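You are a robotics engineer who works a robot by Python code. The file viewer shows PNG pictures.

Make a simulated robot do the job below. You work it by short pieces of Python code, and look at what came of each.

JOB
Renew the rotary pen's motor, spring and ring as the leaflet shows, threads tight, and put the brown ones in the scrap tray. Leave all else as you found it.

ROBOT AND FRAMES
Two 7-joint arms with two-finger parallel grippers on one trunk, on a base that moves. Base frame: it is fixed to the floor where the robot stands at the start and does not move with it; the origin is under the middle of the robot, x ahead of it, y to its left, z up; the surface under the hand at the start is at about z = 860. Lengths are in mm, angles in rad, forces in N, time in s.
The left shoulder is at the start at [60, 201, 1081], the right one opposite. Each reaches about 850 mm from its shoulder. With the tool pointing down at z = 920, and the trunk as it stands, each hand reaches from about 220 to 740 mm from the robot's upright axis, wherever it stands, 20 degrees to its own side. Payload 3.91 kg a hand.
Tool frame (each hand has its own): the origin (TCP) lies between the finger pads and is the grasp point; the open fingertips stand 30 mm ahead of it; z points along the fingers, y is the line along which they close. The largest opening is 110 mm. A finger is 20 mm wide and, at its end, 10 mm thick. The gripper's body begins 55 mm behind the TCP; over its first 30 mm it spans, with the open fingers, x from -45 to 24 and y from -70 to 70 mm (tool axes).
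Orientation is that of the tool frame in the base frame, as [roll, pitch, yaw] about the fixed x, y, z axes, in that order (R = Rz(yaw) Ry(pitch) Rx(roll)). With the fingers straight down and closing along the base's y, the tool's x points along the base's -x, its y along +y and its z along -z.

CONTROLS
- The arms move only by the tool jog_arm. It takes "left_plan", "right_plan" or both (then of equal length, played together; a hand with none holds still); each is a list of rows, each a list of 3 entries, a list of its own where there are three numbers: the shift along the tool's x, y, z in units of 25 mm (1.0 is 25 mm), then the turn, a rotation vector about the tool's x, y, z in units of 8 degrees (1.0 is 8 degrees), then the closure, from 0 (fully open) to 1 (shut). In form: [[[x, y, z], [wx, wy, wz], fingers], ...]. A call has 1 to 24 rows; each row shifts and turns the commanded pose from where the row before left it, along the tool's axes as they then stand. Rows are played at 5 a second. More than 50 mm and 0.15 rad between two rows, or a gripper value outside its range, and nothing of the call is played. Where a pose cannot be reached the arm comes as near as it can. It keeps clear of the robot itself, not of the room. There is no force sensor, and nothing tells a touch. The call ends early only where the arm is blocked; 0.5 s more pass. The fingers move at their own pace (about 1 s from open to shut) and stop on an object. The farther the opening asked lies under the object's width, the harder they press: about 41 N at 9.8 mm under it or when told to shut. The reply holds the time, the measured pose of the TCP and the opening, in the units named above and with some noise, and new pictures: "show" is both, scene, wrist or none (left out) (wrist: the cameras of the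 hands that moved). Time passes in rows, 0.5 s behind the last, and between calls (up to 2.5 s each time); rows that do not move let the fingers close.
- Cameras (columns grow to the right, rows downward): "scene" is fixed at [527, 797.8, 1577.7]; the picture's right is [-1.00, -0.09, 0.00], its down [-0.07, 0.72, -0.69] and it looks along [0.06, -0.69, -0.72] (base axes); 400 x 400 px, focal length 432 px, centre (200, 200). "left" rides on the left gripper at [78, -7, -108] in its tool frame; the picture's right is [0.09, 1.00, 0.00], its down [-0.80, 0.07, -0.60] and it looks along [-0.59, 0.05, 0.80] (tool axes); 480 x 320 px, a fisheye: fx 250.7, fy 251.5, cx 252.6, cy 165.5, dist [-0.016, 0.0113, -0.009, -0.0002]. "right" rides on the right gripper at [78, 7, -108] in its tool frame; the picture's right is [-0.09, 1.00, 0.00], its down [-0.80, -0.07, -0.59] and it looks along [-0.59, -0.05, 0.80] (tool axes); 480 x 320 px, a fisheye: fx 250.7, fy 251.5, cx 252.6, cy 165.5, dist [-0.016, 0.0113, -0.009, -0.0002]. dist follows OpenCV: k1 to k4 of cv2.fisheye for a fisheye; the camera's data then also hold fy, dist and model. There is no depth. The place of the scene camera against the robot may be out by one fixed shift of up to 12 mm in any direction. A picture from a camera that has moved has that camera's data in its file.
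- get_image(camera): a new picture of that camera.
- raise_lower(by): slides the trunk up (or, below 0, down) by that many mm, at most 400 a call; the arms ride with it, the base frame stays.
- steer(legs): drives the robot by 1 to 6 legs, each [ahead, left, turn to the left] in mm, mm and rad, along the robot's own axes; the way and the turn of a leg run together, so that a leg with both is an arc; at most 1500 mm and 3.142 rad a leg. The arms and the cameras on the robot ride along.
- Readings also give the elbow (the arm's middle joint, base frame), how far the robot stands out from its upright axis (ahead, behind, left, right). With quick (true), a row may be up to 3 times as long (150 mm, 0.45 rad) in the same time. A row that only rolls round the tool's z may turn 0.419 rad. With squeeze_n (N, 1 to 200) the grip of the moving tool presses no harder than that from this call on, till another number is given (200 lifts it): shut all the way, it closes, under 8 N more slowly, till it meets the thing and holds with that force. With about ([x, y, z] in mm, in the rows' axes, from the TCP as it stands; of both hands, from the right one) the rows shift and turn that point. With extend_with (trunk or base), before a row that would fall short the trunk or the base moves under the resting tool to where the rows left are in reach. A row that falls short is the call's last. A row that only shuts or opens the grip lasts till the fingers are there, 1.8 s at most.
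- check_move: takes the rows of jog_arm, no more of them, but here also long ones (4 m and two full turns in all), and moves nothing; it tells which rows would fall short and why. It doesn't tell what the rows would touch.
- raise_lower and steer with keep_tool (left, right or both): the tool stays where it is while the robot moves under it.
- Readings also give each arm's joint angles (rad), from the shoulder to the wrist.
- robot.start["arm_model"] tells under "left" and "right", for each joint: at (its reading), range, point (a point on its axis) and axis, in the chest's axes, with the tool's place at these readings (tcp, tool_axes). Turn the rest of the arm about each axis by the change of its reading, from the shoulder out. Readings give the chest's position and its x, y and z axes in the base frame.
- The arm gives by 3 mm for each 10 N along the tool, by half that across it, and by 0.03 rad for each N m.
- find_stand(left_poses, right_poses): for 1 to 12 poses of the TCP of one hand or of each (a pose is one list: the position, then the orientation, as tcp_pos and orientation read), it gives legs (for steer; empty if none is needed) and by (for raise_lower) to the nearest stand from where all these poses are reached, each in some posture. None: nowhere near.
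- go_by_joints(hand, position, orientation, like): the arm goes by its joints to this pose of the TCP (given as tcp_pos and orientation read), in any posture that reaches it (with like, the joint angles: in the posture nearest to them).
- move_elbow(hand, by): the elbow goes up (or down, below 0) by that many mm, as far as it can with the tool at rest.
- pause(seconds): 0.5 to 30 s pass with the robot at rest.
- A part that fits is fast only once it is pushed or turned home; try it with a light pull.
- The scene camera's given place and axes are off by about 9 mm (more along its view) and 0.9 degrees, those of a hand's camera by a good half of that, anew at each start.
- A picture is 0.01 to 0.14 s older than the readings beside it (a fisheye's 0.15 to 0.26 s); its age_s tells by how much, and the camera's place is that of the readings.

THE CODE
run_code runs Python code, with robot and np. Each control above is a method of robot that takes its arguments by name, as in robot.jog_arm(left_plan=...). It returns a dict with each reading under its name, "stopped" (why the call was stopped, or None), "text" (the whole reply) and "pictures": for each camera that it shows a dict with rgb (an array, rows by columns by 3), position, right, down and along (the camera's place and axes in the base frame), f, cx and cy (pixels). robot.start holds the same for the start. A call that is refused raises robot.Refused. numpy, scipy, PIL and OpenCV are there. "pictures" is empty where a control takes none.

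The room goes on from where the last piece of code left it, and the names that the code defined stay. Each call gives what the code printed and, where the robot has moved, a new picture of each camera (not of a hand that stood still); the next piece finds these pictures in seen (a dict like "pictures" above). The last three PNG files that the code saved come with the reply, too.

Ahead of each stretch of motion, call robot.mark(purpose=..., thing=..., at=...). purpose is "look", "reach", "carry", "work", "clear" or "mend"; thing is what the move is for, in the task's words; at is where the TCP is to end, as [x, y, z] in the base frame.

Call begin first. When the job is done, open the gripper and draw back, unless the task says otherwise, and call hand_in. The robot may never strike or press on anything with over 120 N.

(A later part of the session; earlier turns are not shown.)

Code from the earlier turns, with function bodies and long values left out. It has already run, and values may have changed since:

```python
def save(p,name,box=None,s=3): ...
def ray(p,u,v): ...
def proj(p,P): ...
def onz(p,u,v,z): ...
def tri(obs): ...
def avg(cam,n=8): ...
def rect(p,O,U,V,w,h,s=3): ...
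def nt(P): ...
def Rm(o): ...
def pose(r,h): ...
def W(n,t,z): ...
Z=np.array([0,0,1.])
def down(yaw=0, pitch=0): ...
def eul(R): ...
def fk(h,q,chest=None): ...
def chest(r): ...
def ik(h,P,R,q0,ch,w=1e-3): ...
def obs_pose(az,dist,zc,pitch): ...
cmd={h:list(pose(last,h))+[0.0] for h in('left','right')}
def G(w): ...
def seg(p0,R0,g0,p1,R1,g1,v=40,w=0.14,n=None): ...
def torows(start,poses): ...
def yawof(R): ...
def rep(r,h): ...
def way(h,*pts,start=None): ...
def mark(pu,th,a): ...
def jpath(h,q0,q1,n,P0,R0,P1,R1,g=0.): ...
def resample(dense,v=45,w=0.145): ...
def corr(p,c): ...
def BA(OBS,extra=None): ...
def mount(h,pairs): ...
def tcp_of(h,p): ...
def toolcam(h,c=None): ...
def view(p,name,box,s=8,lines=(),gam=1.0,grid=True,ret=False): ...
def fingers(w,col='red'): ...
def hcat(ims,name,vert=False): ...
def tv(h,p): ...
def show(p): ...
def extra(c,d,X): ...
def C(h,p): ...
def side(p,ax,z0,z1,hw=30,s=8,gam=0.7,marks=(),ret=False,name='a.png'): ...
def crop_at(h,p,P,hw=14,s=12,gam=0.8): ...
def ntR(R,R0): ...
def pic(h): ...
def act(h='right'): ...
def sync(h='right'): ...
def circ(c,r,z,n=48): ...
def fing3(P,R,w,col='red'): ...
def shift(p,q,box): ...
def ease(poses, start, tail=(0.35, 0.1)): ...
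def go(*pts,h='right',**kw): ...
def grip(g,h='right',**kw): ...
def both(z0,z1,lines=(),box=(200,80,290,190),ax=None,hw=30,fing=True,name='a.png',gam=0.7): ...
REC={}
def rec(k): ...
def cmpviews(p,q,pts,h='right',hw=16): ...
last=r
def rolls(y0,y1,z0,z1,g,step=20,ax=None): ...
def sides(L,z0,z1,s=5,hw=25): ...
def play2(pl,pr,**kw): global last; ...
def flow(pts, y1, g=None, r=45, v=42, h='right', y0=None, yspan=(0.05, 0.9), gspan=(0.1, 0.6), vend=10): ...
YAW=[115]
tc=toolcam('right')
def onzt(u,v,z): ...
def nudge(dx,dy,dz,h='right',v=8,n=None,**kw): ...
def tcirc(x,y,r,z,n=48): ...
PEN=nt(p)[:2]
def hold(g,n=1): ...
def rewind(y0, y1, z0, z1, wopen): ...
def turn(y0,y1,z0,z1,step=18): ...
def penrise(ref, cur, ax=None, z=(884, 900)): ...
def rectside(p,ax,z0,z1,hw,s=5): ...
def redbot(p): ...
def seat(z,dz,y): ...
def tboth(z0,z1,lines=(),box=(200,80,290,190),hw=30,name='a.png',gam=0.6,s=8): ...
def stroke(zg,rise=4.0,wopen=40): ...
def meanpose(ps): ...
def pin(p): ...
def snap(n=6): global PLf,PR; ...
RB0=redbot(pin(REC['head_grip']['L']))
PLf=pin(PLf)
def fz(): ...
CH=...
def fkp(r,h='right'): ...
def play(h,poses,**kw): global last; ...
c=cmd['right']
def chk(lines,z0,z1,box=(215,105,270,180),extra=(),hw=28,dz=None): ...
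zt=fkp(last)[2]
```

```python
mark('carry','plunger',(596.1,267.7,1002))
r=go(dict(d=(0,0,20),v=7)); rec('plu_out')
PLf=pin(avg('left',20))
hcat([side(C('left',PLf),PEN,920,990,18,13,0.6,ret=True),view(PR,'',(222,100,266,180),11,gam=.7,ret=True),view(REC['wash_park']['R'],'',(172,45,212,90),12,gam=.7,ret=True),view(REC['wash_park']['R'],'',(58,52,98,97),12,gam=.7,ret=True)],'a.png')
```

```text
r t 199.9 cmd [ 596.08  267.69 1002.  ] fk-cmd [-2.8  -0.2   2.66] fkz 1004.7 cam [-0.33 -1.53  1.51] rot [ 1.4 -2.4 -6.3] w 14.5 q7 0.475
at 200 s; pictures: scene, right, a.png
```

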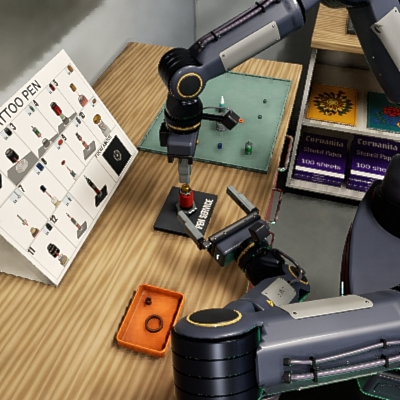

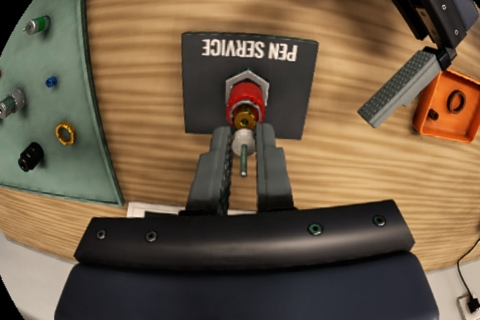

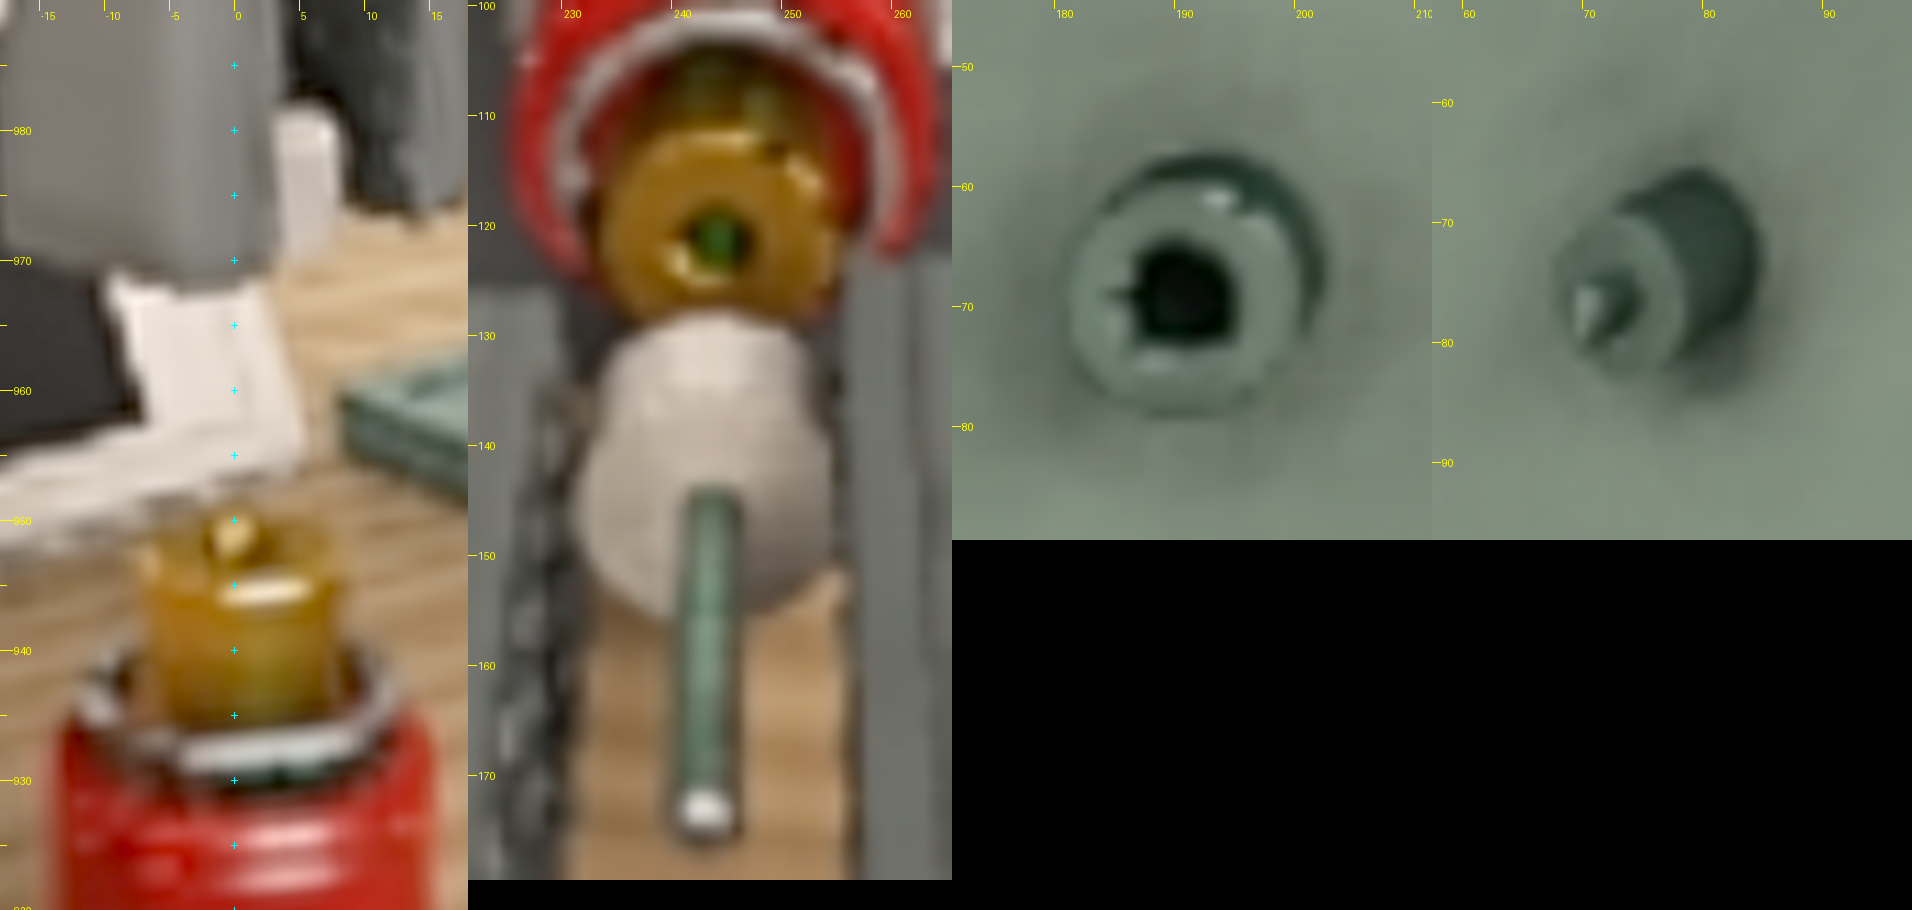

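```python
mark('look','plunger',(596.1,267.7,1015))
r=go(dict(p=(596.1,267.7,1015),R=down(-20))); YAW[0]=-20; rec('plu_look')
PLf=pin(avg('left',24))
hcat([side(C('left',PLf),PEN,965,1030,20,14,0.7,ret=True),side(C('left',PLf),PEN,965,1030,20,14,2.0,ret=True),view(PR,'',(222,95,266,180),11,gam=.7,ret=True)],'a.png')
```

```text
r t 201.4 cmd [ 596.08  267.69 1015.  ] fk-cmd [-2.54 -0.9   1.86] fkz 1016.9 cam [-0.46 -1.11  0.26] rot [-0.4 -3.  -5. ] w 14.5 q7 0.951
at 201 s; pictures: scene, right, a.png
```

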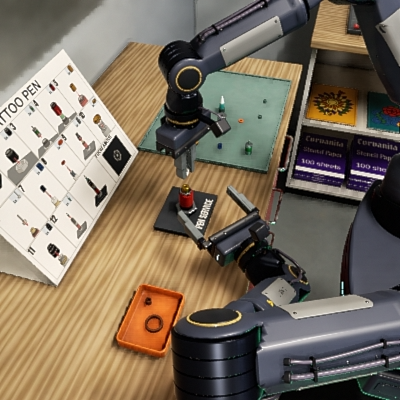

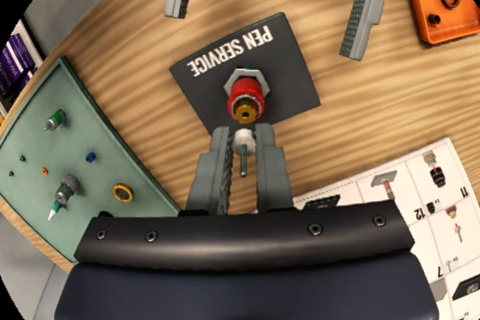

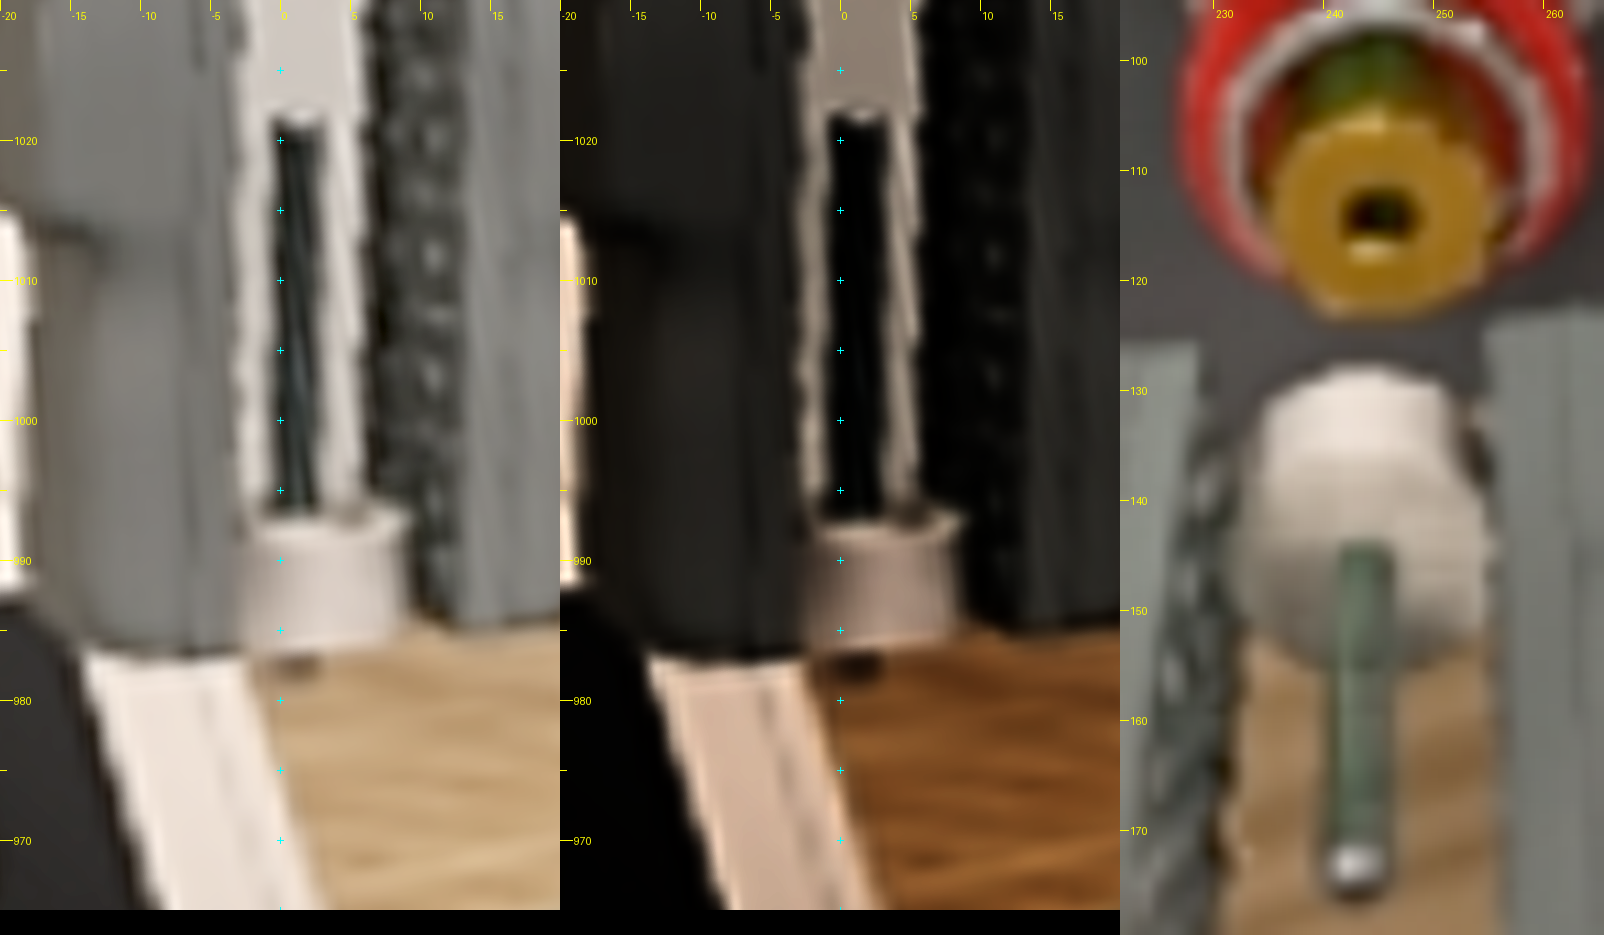

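```python
def fkpose(r,h='right'):
    P,R,_=fk(h,r[h+'_joint angles'],CH); return P,R
def recfk(k):
    P,R,_=fk('right',REC[k]['q'],CH); return P,R
def onzt(u,v,z): d=ray(tc,u,v); return tc['position']+d*(z-tc['position'][2])/d[2]
P,R=recfk('wash_park'); p=tv('right',REC['wash_park']['R'])
a=onzt(190.8,69.5,24); b=onzt(73.2,76,23); print(a,b,nt(P+R@a),nt(P+R@b))
hcat([view(p,'',(172,48,212,90),20,[(tcirc(a[0],a[1],5.4,24),'red'),(tcirc(a[0],a[1],2.5,24),'red'),(tcirc(a[0],a[1],5.4,30),'yellow')],.8,ret=True),view(p,'',(58,55,98,97),20,[(tcirc(b[0],b[1],4.5,23),'red'),(tcirc(b[0],b[1],1.5,23),'red'),(tcirc(b[0],b[1],1.5,20),'cyan'),(tcirc(b[0],b[1],4.5,30),'yellow')],.8,ret=True)],'a.png')
```

```text
[ 50.36 -23.35  24.  ] [  63.83 -101.63   23.  ] [ 506.14 -131.88  873.12] [ 506.14 -211.31  874.06]
at 201 s; pictures: a.png
```

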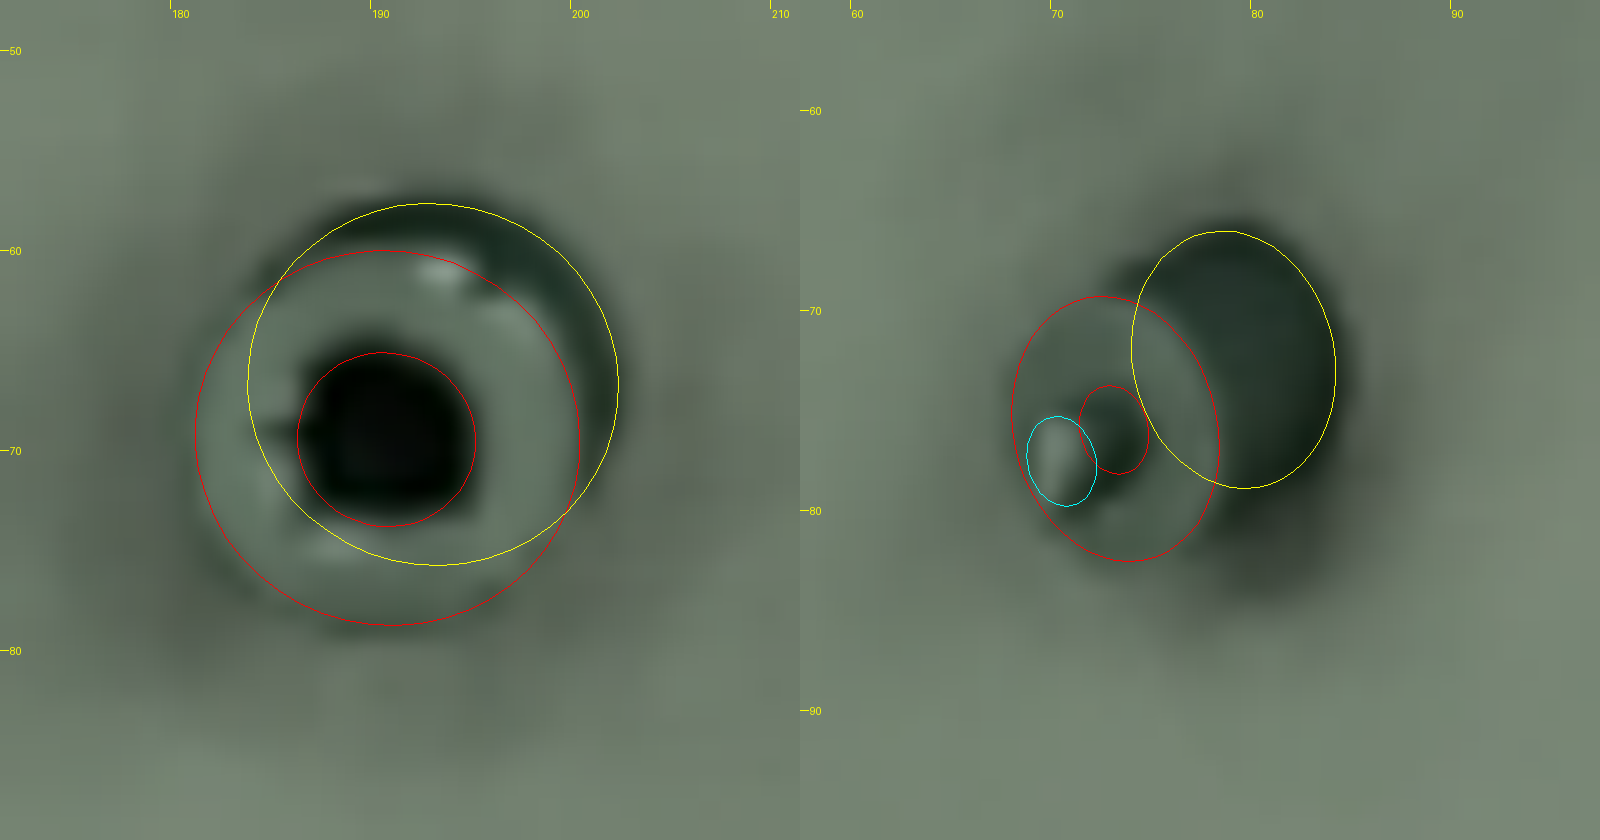

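```python
mark('carry','plunger',(508.7,-131,903))
r=play('right',flow([(590,200,1030),(508.7,-131,1000),(508.7,-131,923)],10,r=55,vend=6))
snap(); PLf=pin(avg('left',16))
zm=fkp(last)[2]-867.0; print(zm)
def peg(x,y,zm,ro,ri,h): return [(tcirc(x,y,ro,zm-h),'red'),(tcirc(x,y,ri,zm-h),'red'),(tcirc(x,y,ro,zm),'yellow')]
hcat([view(tv('right',PR),'',(222,100,266,160),16,peg(0,0,zm,5.5,2.5,6.3),.8,ret=True),side(C('left',PLf),(507,-133),855,915,20,14,0.9,ret=True)],'a.png')
```

```text
r t 205.1 cmd [ 508.68 -131.    923.  ] fk-cmd [-3.88 -0.73  1.37] fkz 924.4 cam [-1.42 -2.19 -0.  ] rot [ 5.3 -5.3 -5.1] w 14.5 q7 -0.457 
57.36616735204848
at 205 s; pictures: scene, right, a.png
```

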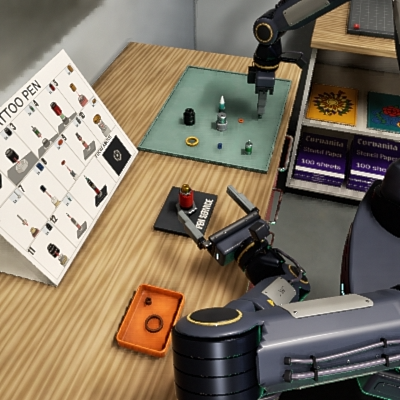

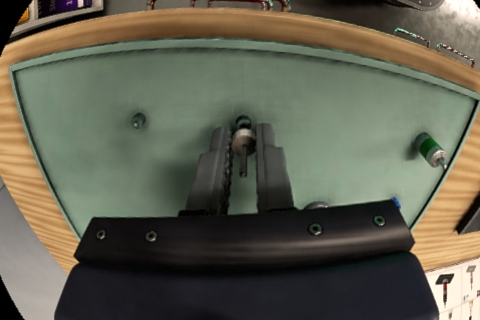

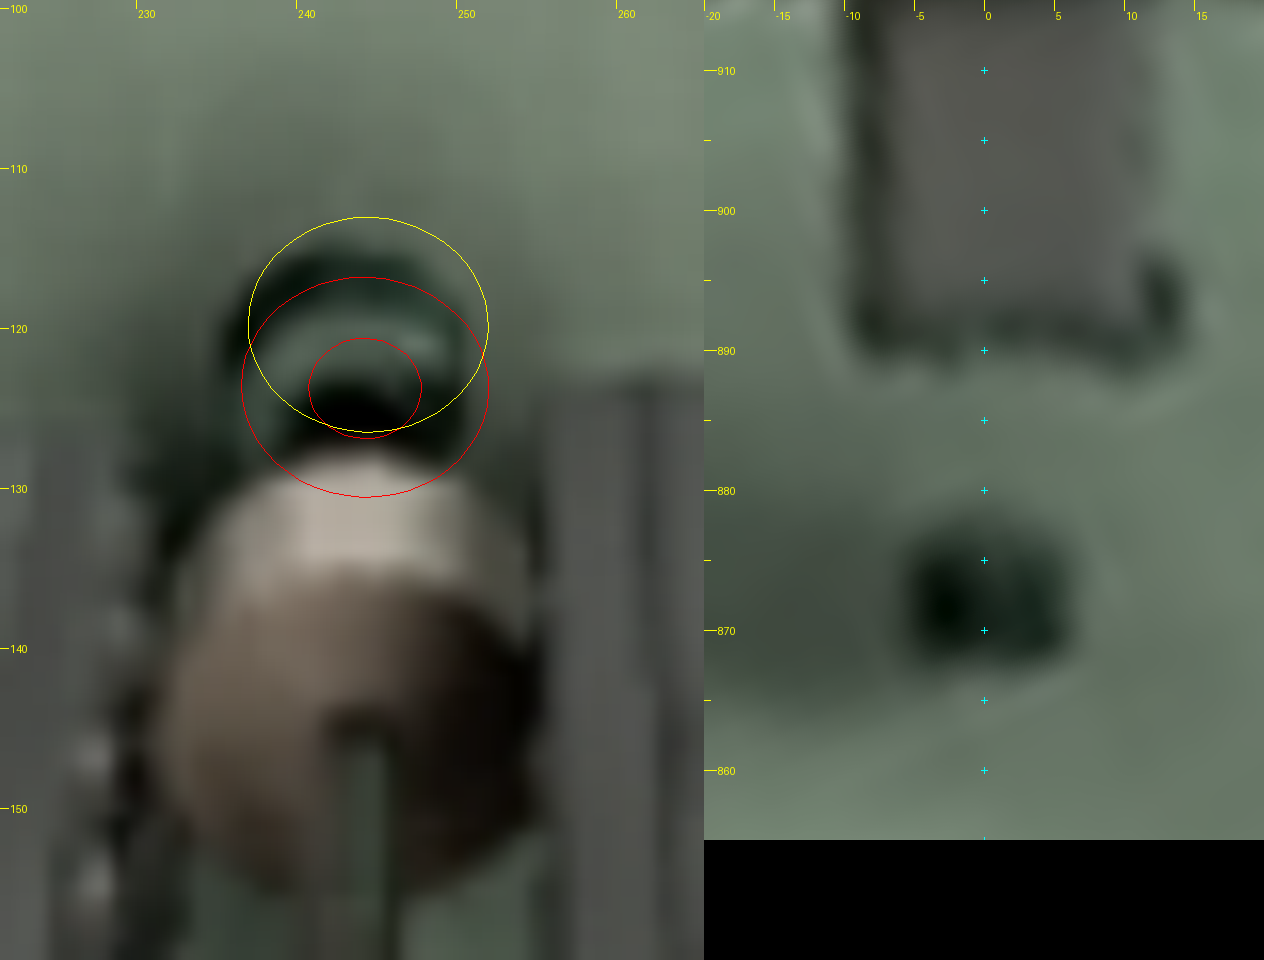

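```python
r=nudge(-1.4,-1.1,-14.5,v=6)
snap(); PLf=pin(avg('left',16))
zm=fkp(last)[2]-867.0; print(zm,fkp(last))
hcat([view(tv('right',PR),'',(222,105,266,160),16,peg(-0.3,0.2,zm,5.5,2.5,6.3),.8,ret=True),side(C('left',PLf),(507,-133),855,915,20,14,0.9,ret=True)],'a.png')
```

```text
r t 206.2 cmd [ 510.24 -131.83  908.5 ] fk-cmd [-3.93 -0.42  2.84] fkz 911.3 cam [-2.64 -0.95  2.36] rot [ 4.8 -6.8 -6.8] w 14.5 q7 -0.452 
44.336736394293666 [ 506.31 -132.25  911.34]
at 206 s; pictures: scene, right, a.png
```

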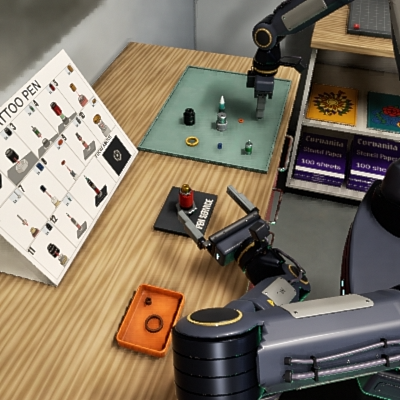

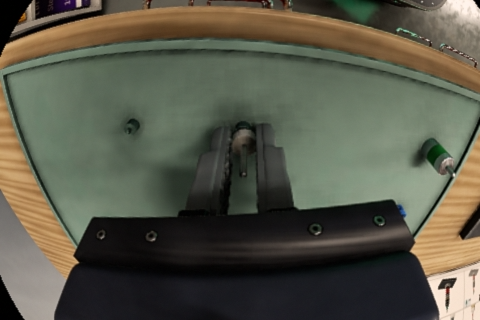

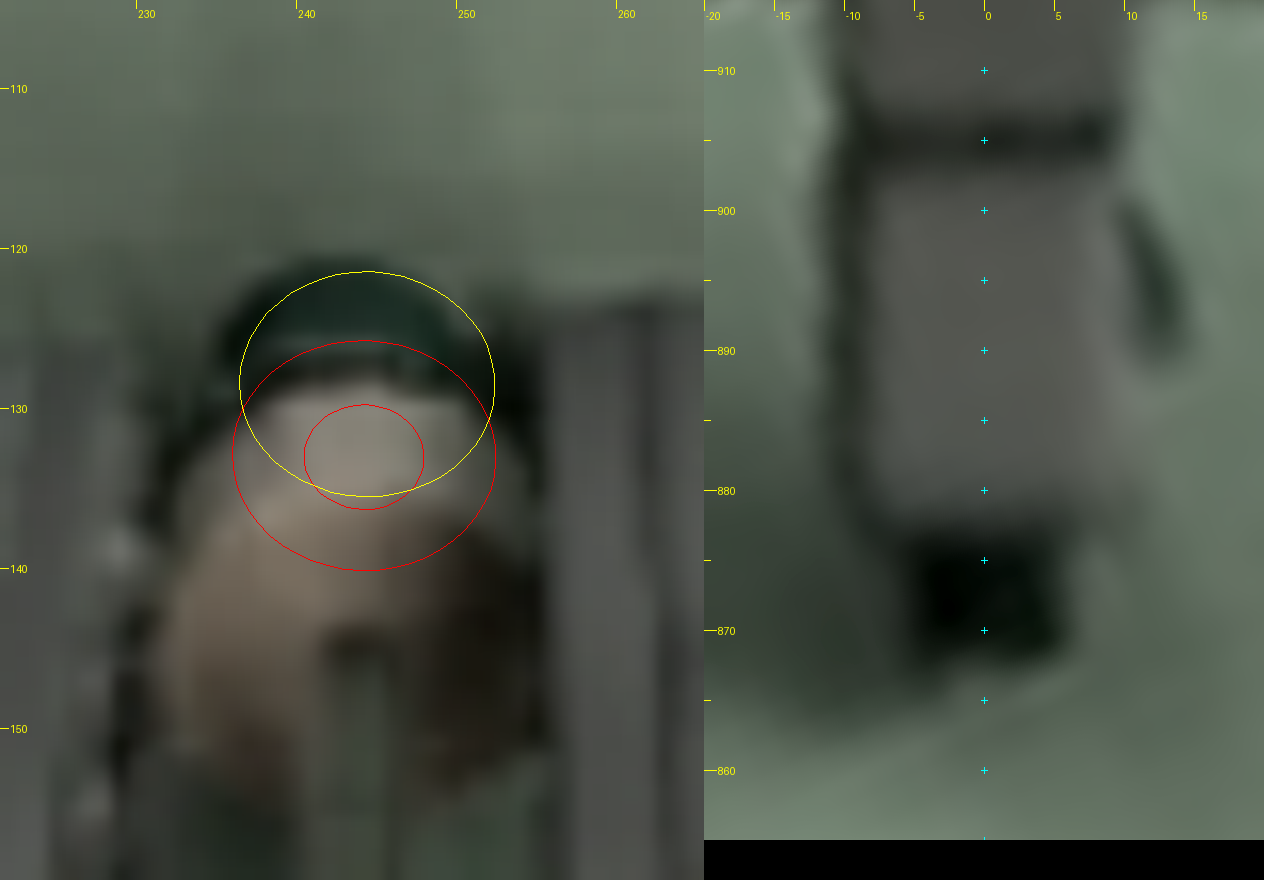

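```python
c=cmd['right']; p1=nt(c[0]+0.3*c[1][:,0]-0.9*c[1][:,1]-1.0*Z)
r=go(dict(p=p1,n=1),dict(p=p1-[0,0,6.3],v=2.5))
snap(); PLf=pin(avg('left',16))
zm=fkp(last)[2]-867.0; print(zm,fkp(last))
hcat([view(tv('right',PR),'',(222,110,266,180),12,peg(-0.3,0.2,zm,5.5,2.5,6.3)[2:],.8,ret=True),view(REC['plu_look']['R'],'',(222,110,266,180),12,gam=.8,ret=True),side(C('left',PLf),(507,-133),855,915,20,14,0.9,ret=True)],'a.png')
```

```text
r t 207.5 cmd [ 510.08 -132.77  901.2 ] fk-cmd [-3.47  0.17  5.22] fkz 906.4 cam [-2.21 -0.03  4.6 ] rot [ 8.4 -7.  -6.4] w 14.5 q7 -0.456 
39.41525917327283 [ 506.61 -132.6   906.42]
at 208 s; pictures: scene, right, a.png
```

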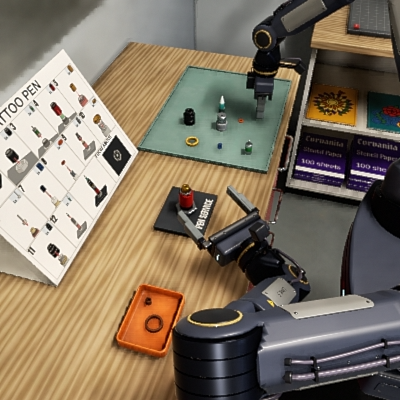

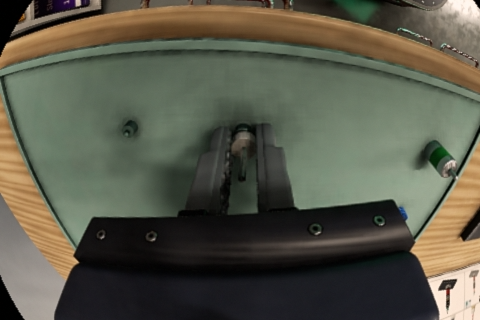

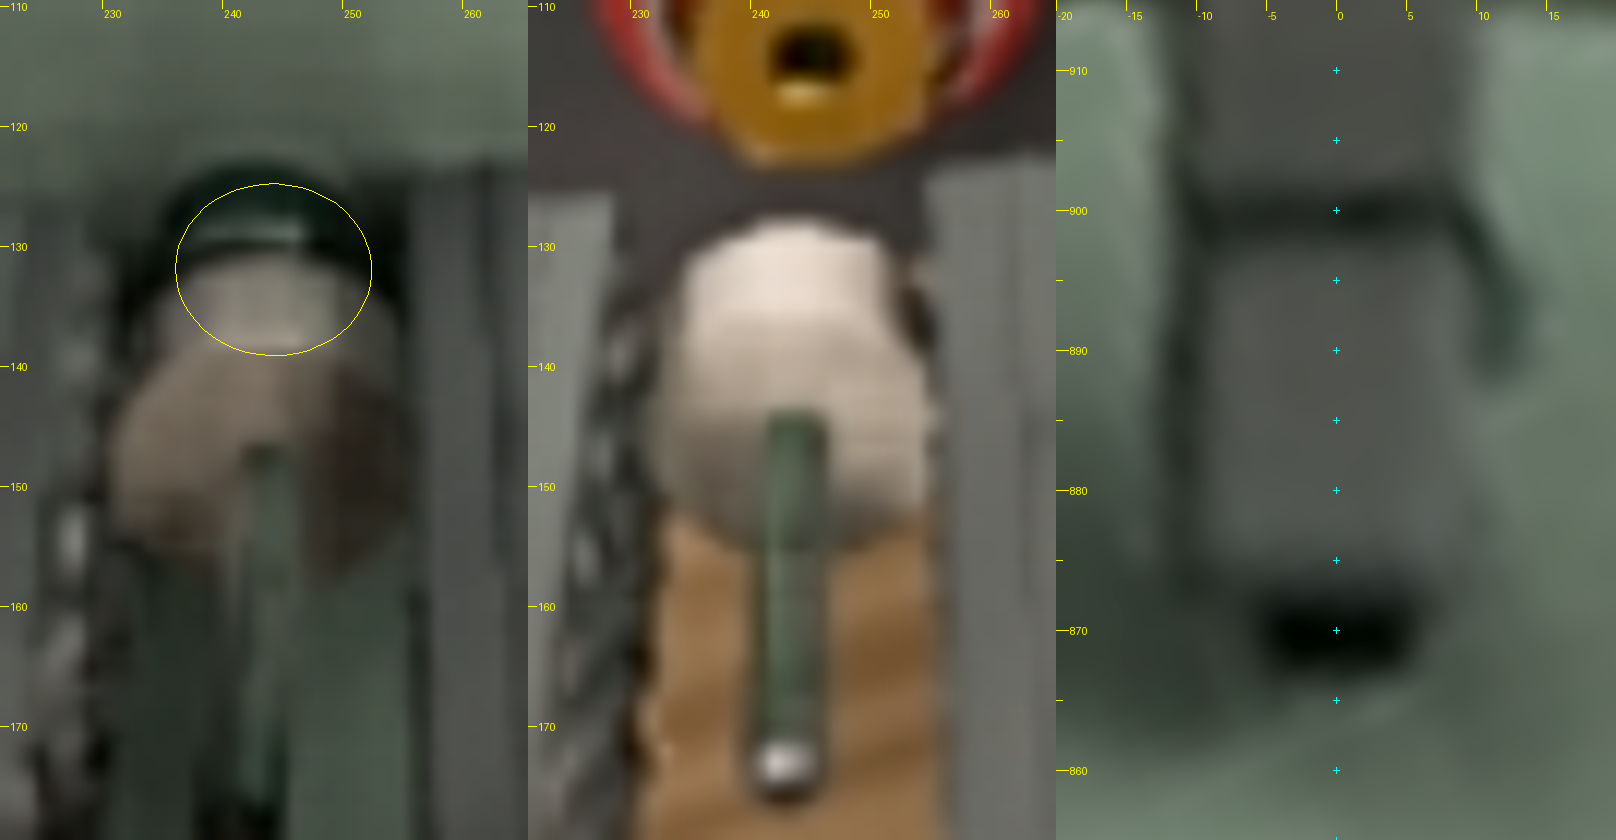

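```python
ZRIM=fkp(last)[2]-30.9; print(ZRIM)
mark('mend','plunger',(508,-134,903))
c=cmd['right']; p1=nt(c[0]+4.5*Z)
r=go(dict(p=p1,n=1),dict(p=p1+nt(2.0*c[1][:,0]-1.1*c[1][:,1]),n=1))
snap(12); PLf=pin(avg('left',16))
zt=fkp(last)[2]-ZRIM; print(zt,fkp(last))
hcat([view(tv('right',PR),'',(225,112,263,160),18,[(tcirc(-.3,.2,5.5,zt),'red'),(tcirc(-.3,.2,5.5,zt+7.5),'yellow'),(tcirc(-.3,.2,7.7,28),'cyan')],.7,ret=True),view(tv('right',PR),'',(225,112,263,160),18,[],.6,ret=True),side(C('left',PLf),(507,-133),855,915,20,14,0.9,ret=True)],'a.png')
```

```text
875.5152591732729
r t 208.6 cmd [ 508.29 -134.19  905.7 ] fk-cmd [-3.1   0.87  1.54] fkz 907.2 cam [-2.18 -0.46  0.14] rot [ 3.5 -5.  -3.2] w 14.6 q7 -0.456 
31.72904156828247 [ 505.18 -133.32  907.24]
at 209 s; pictures: scene, a.png
```

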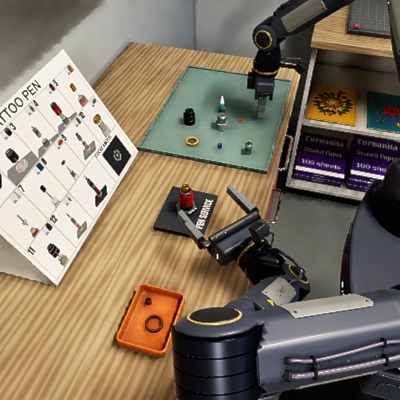

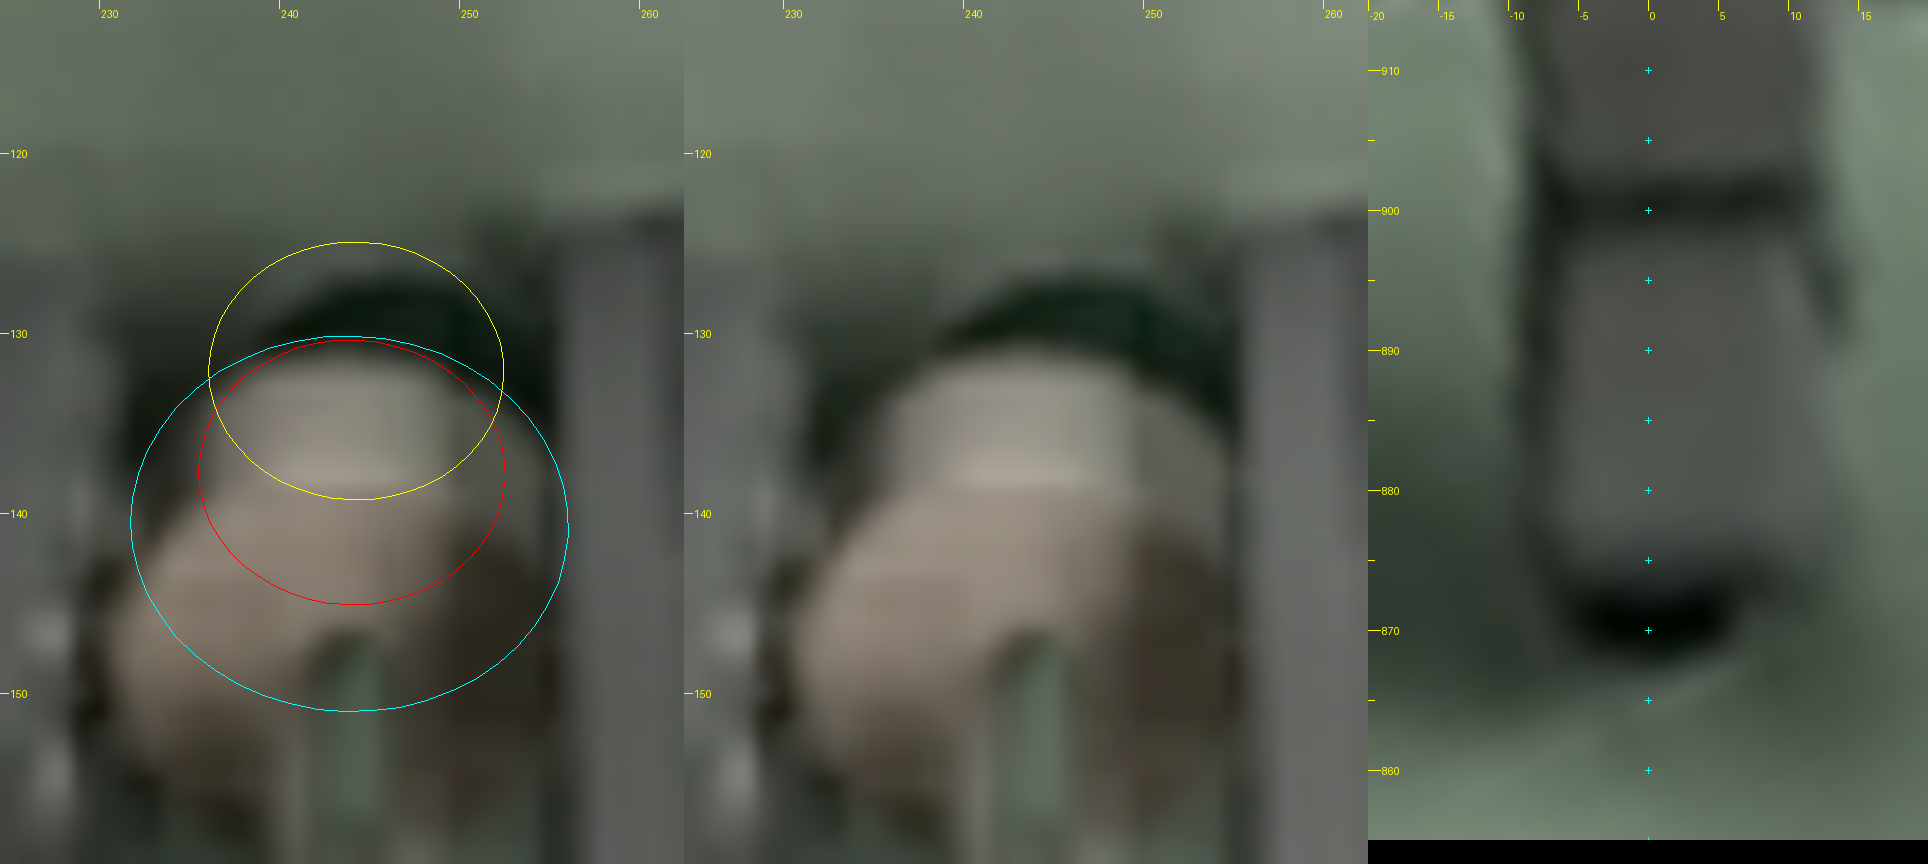

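```python
c=cmd['right']; p1=nt(c[0]-0.4*c[1][:,0]+0.4*c[1][:,1]-2.6*Z)
r=go(dict(p=p1,n=2),squeeze_n=28)
snap(12); PLf=pin(avg('left',16))
zt=fkp(last)[2]-ZRIM; print(zt,fkp(last))
def pv(): hcat([view(tv('right',PR),'',(225,112,263,160),18,[(tcirc(-.3,.2,5.5,zt+7.5),'yellow'),(tcirc(-.3,.2,7.7,28),'cyan')],.7,ret=True),view(tv('right',PR),'',(225,112,263,160),18,[],.6,ret=True),side(C('left',PLf),(507,-133),855,915,20,14,0.9,ret=True)],'a.png')
pv()
```

```text
r t 209.4 cmd [ 508.6  -133.72  903.1 ] fk-cmd [-3.8   1.02  1.94] fkz 905.0 cam [-2.27 -1.1   0.25] rot [ 5.  -1.2 -6.3] w 14.5 q7 -0.452 
29.52353009889464 [ 504.79 -132.71  905.04]
at 209 s; pictures: scene, a.png
```

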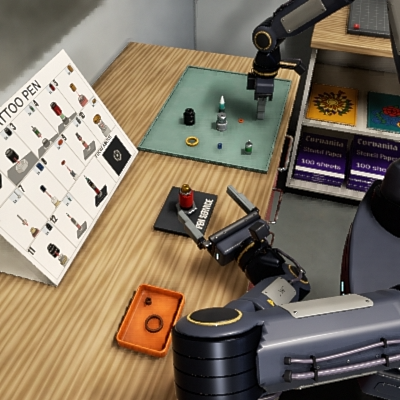

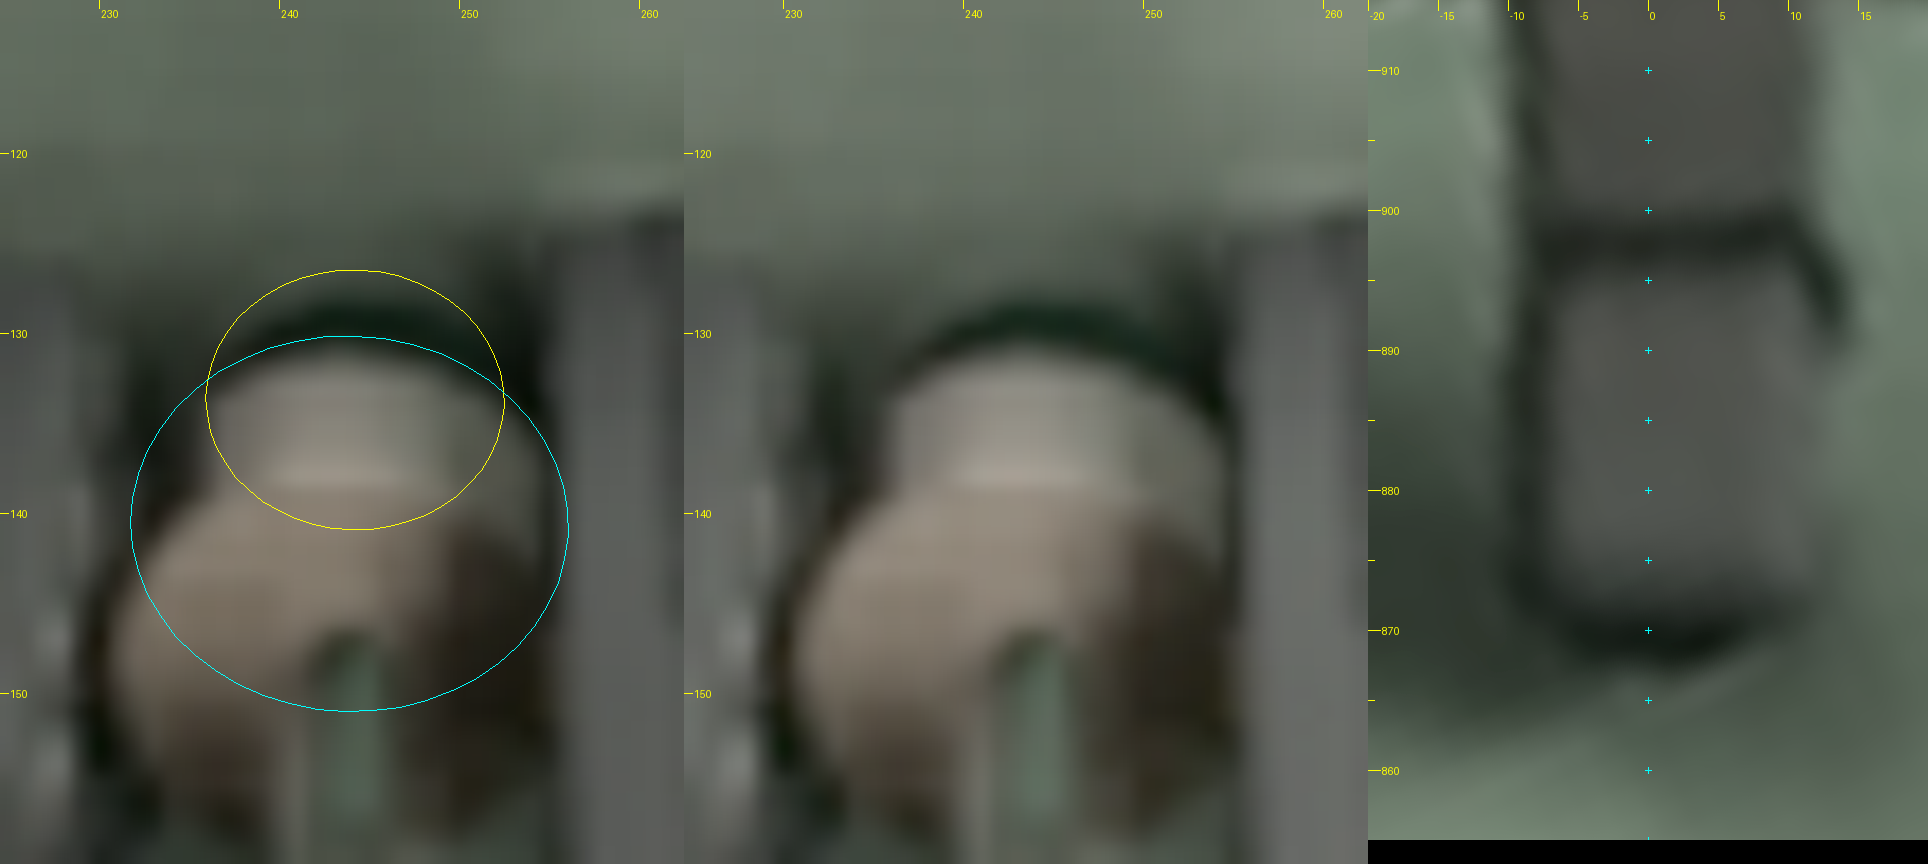

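```python
r=go(dict(d=(0,0,-3.0),n=2))
snap(12); PLf=pin(avg('left',16))
zt=fkp(last)[2]-ZRIM; print(zt,fkp(last)); pv()
```

```text
r t 210.3 cmd [ 508.6  -133.72  900.1 ] fk-cmd [-3.94  0.09  3.26] fkz 903.4 cam [-2.24 -0.2   2.1 ] rot [ 5.5 -0.5 -6.5] w 14.5 q7 -0.454 
27.849304258152756 [ 504.66 -133.63  903.36]
at 210 s; pictures: scene, a.png
```

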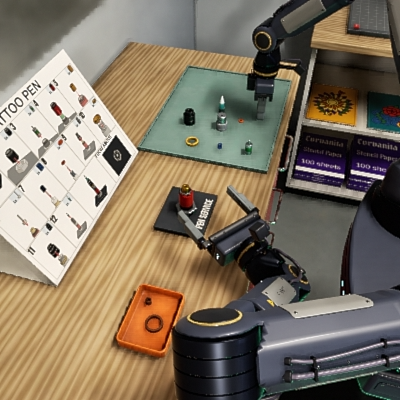

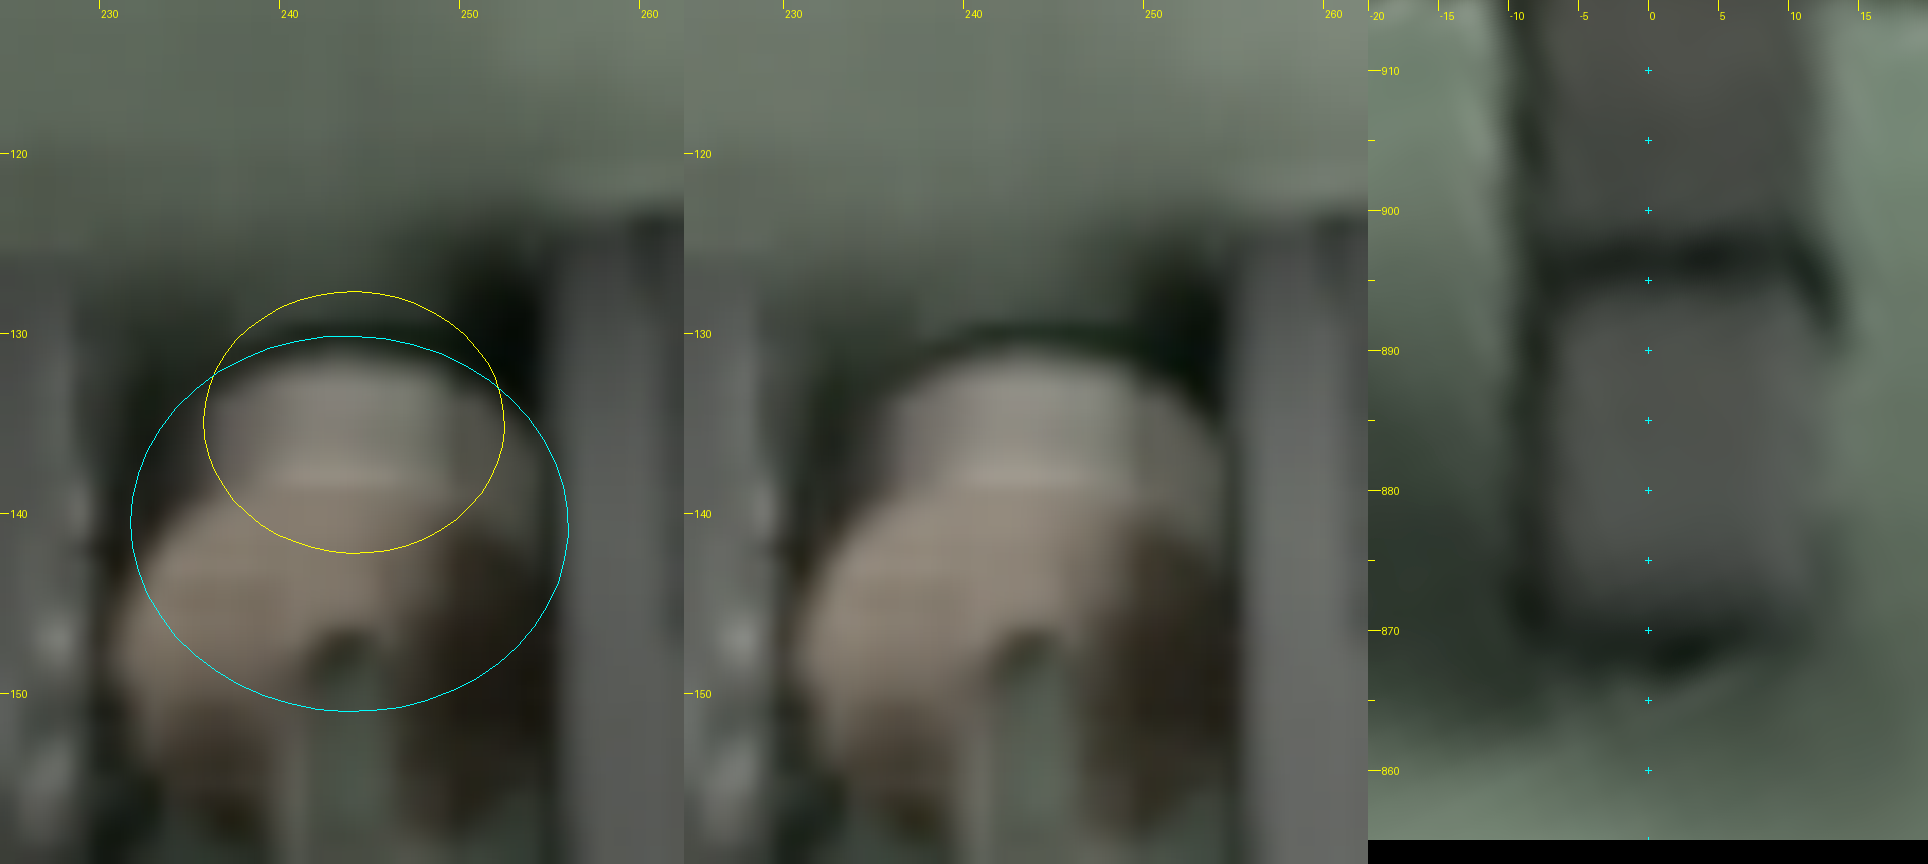

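```python
rec('plu_park')
mark('clear','plunger',(508.6,-133.7,960))
r=play('right',hold(G(30))); rec('plu_rel')
mark('reach','cam',(596.1,267.7,968))
r=play('right',flow([(508.6,-133.7,1000),(596.1,267.7,1035),(596.1,267.7,968)],10,r=45,vend=7))
snap()
zt=fkp(last)[2]-1
chk([(tcirc(0,0,7.75,zt-947.5),'yellow'),(tcirc(0,0,12.5,zt-937),'yellow')],910,975,extra=[view(REC['plu_rel']['R'],'',(215,105,270,180),10,gam=.7,ret=True)],dz=zt-968)
```

```text
r t 211.3 cmd [ 508.6  -133.72  900.1 ] fk-cmd [-4.9  -0.79  1.54] fkz 901.6 cam [-3.4  -1.07  0.36] rot [ 5.7  1.7 -7. ] w 30.5 q7 -0.456 
r t 215.7 cmd [596.08 267.69 968.  ] fk-cmd [-2.86 -0.8   1.46] fkz 969.5 cam [-1.46 -2.19  0.57] rot [ 2.2 -3.5 -3.4] w 30.5 q7 0.485
at 216 s; pictures: scene, right, a.png
```

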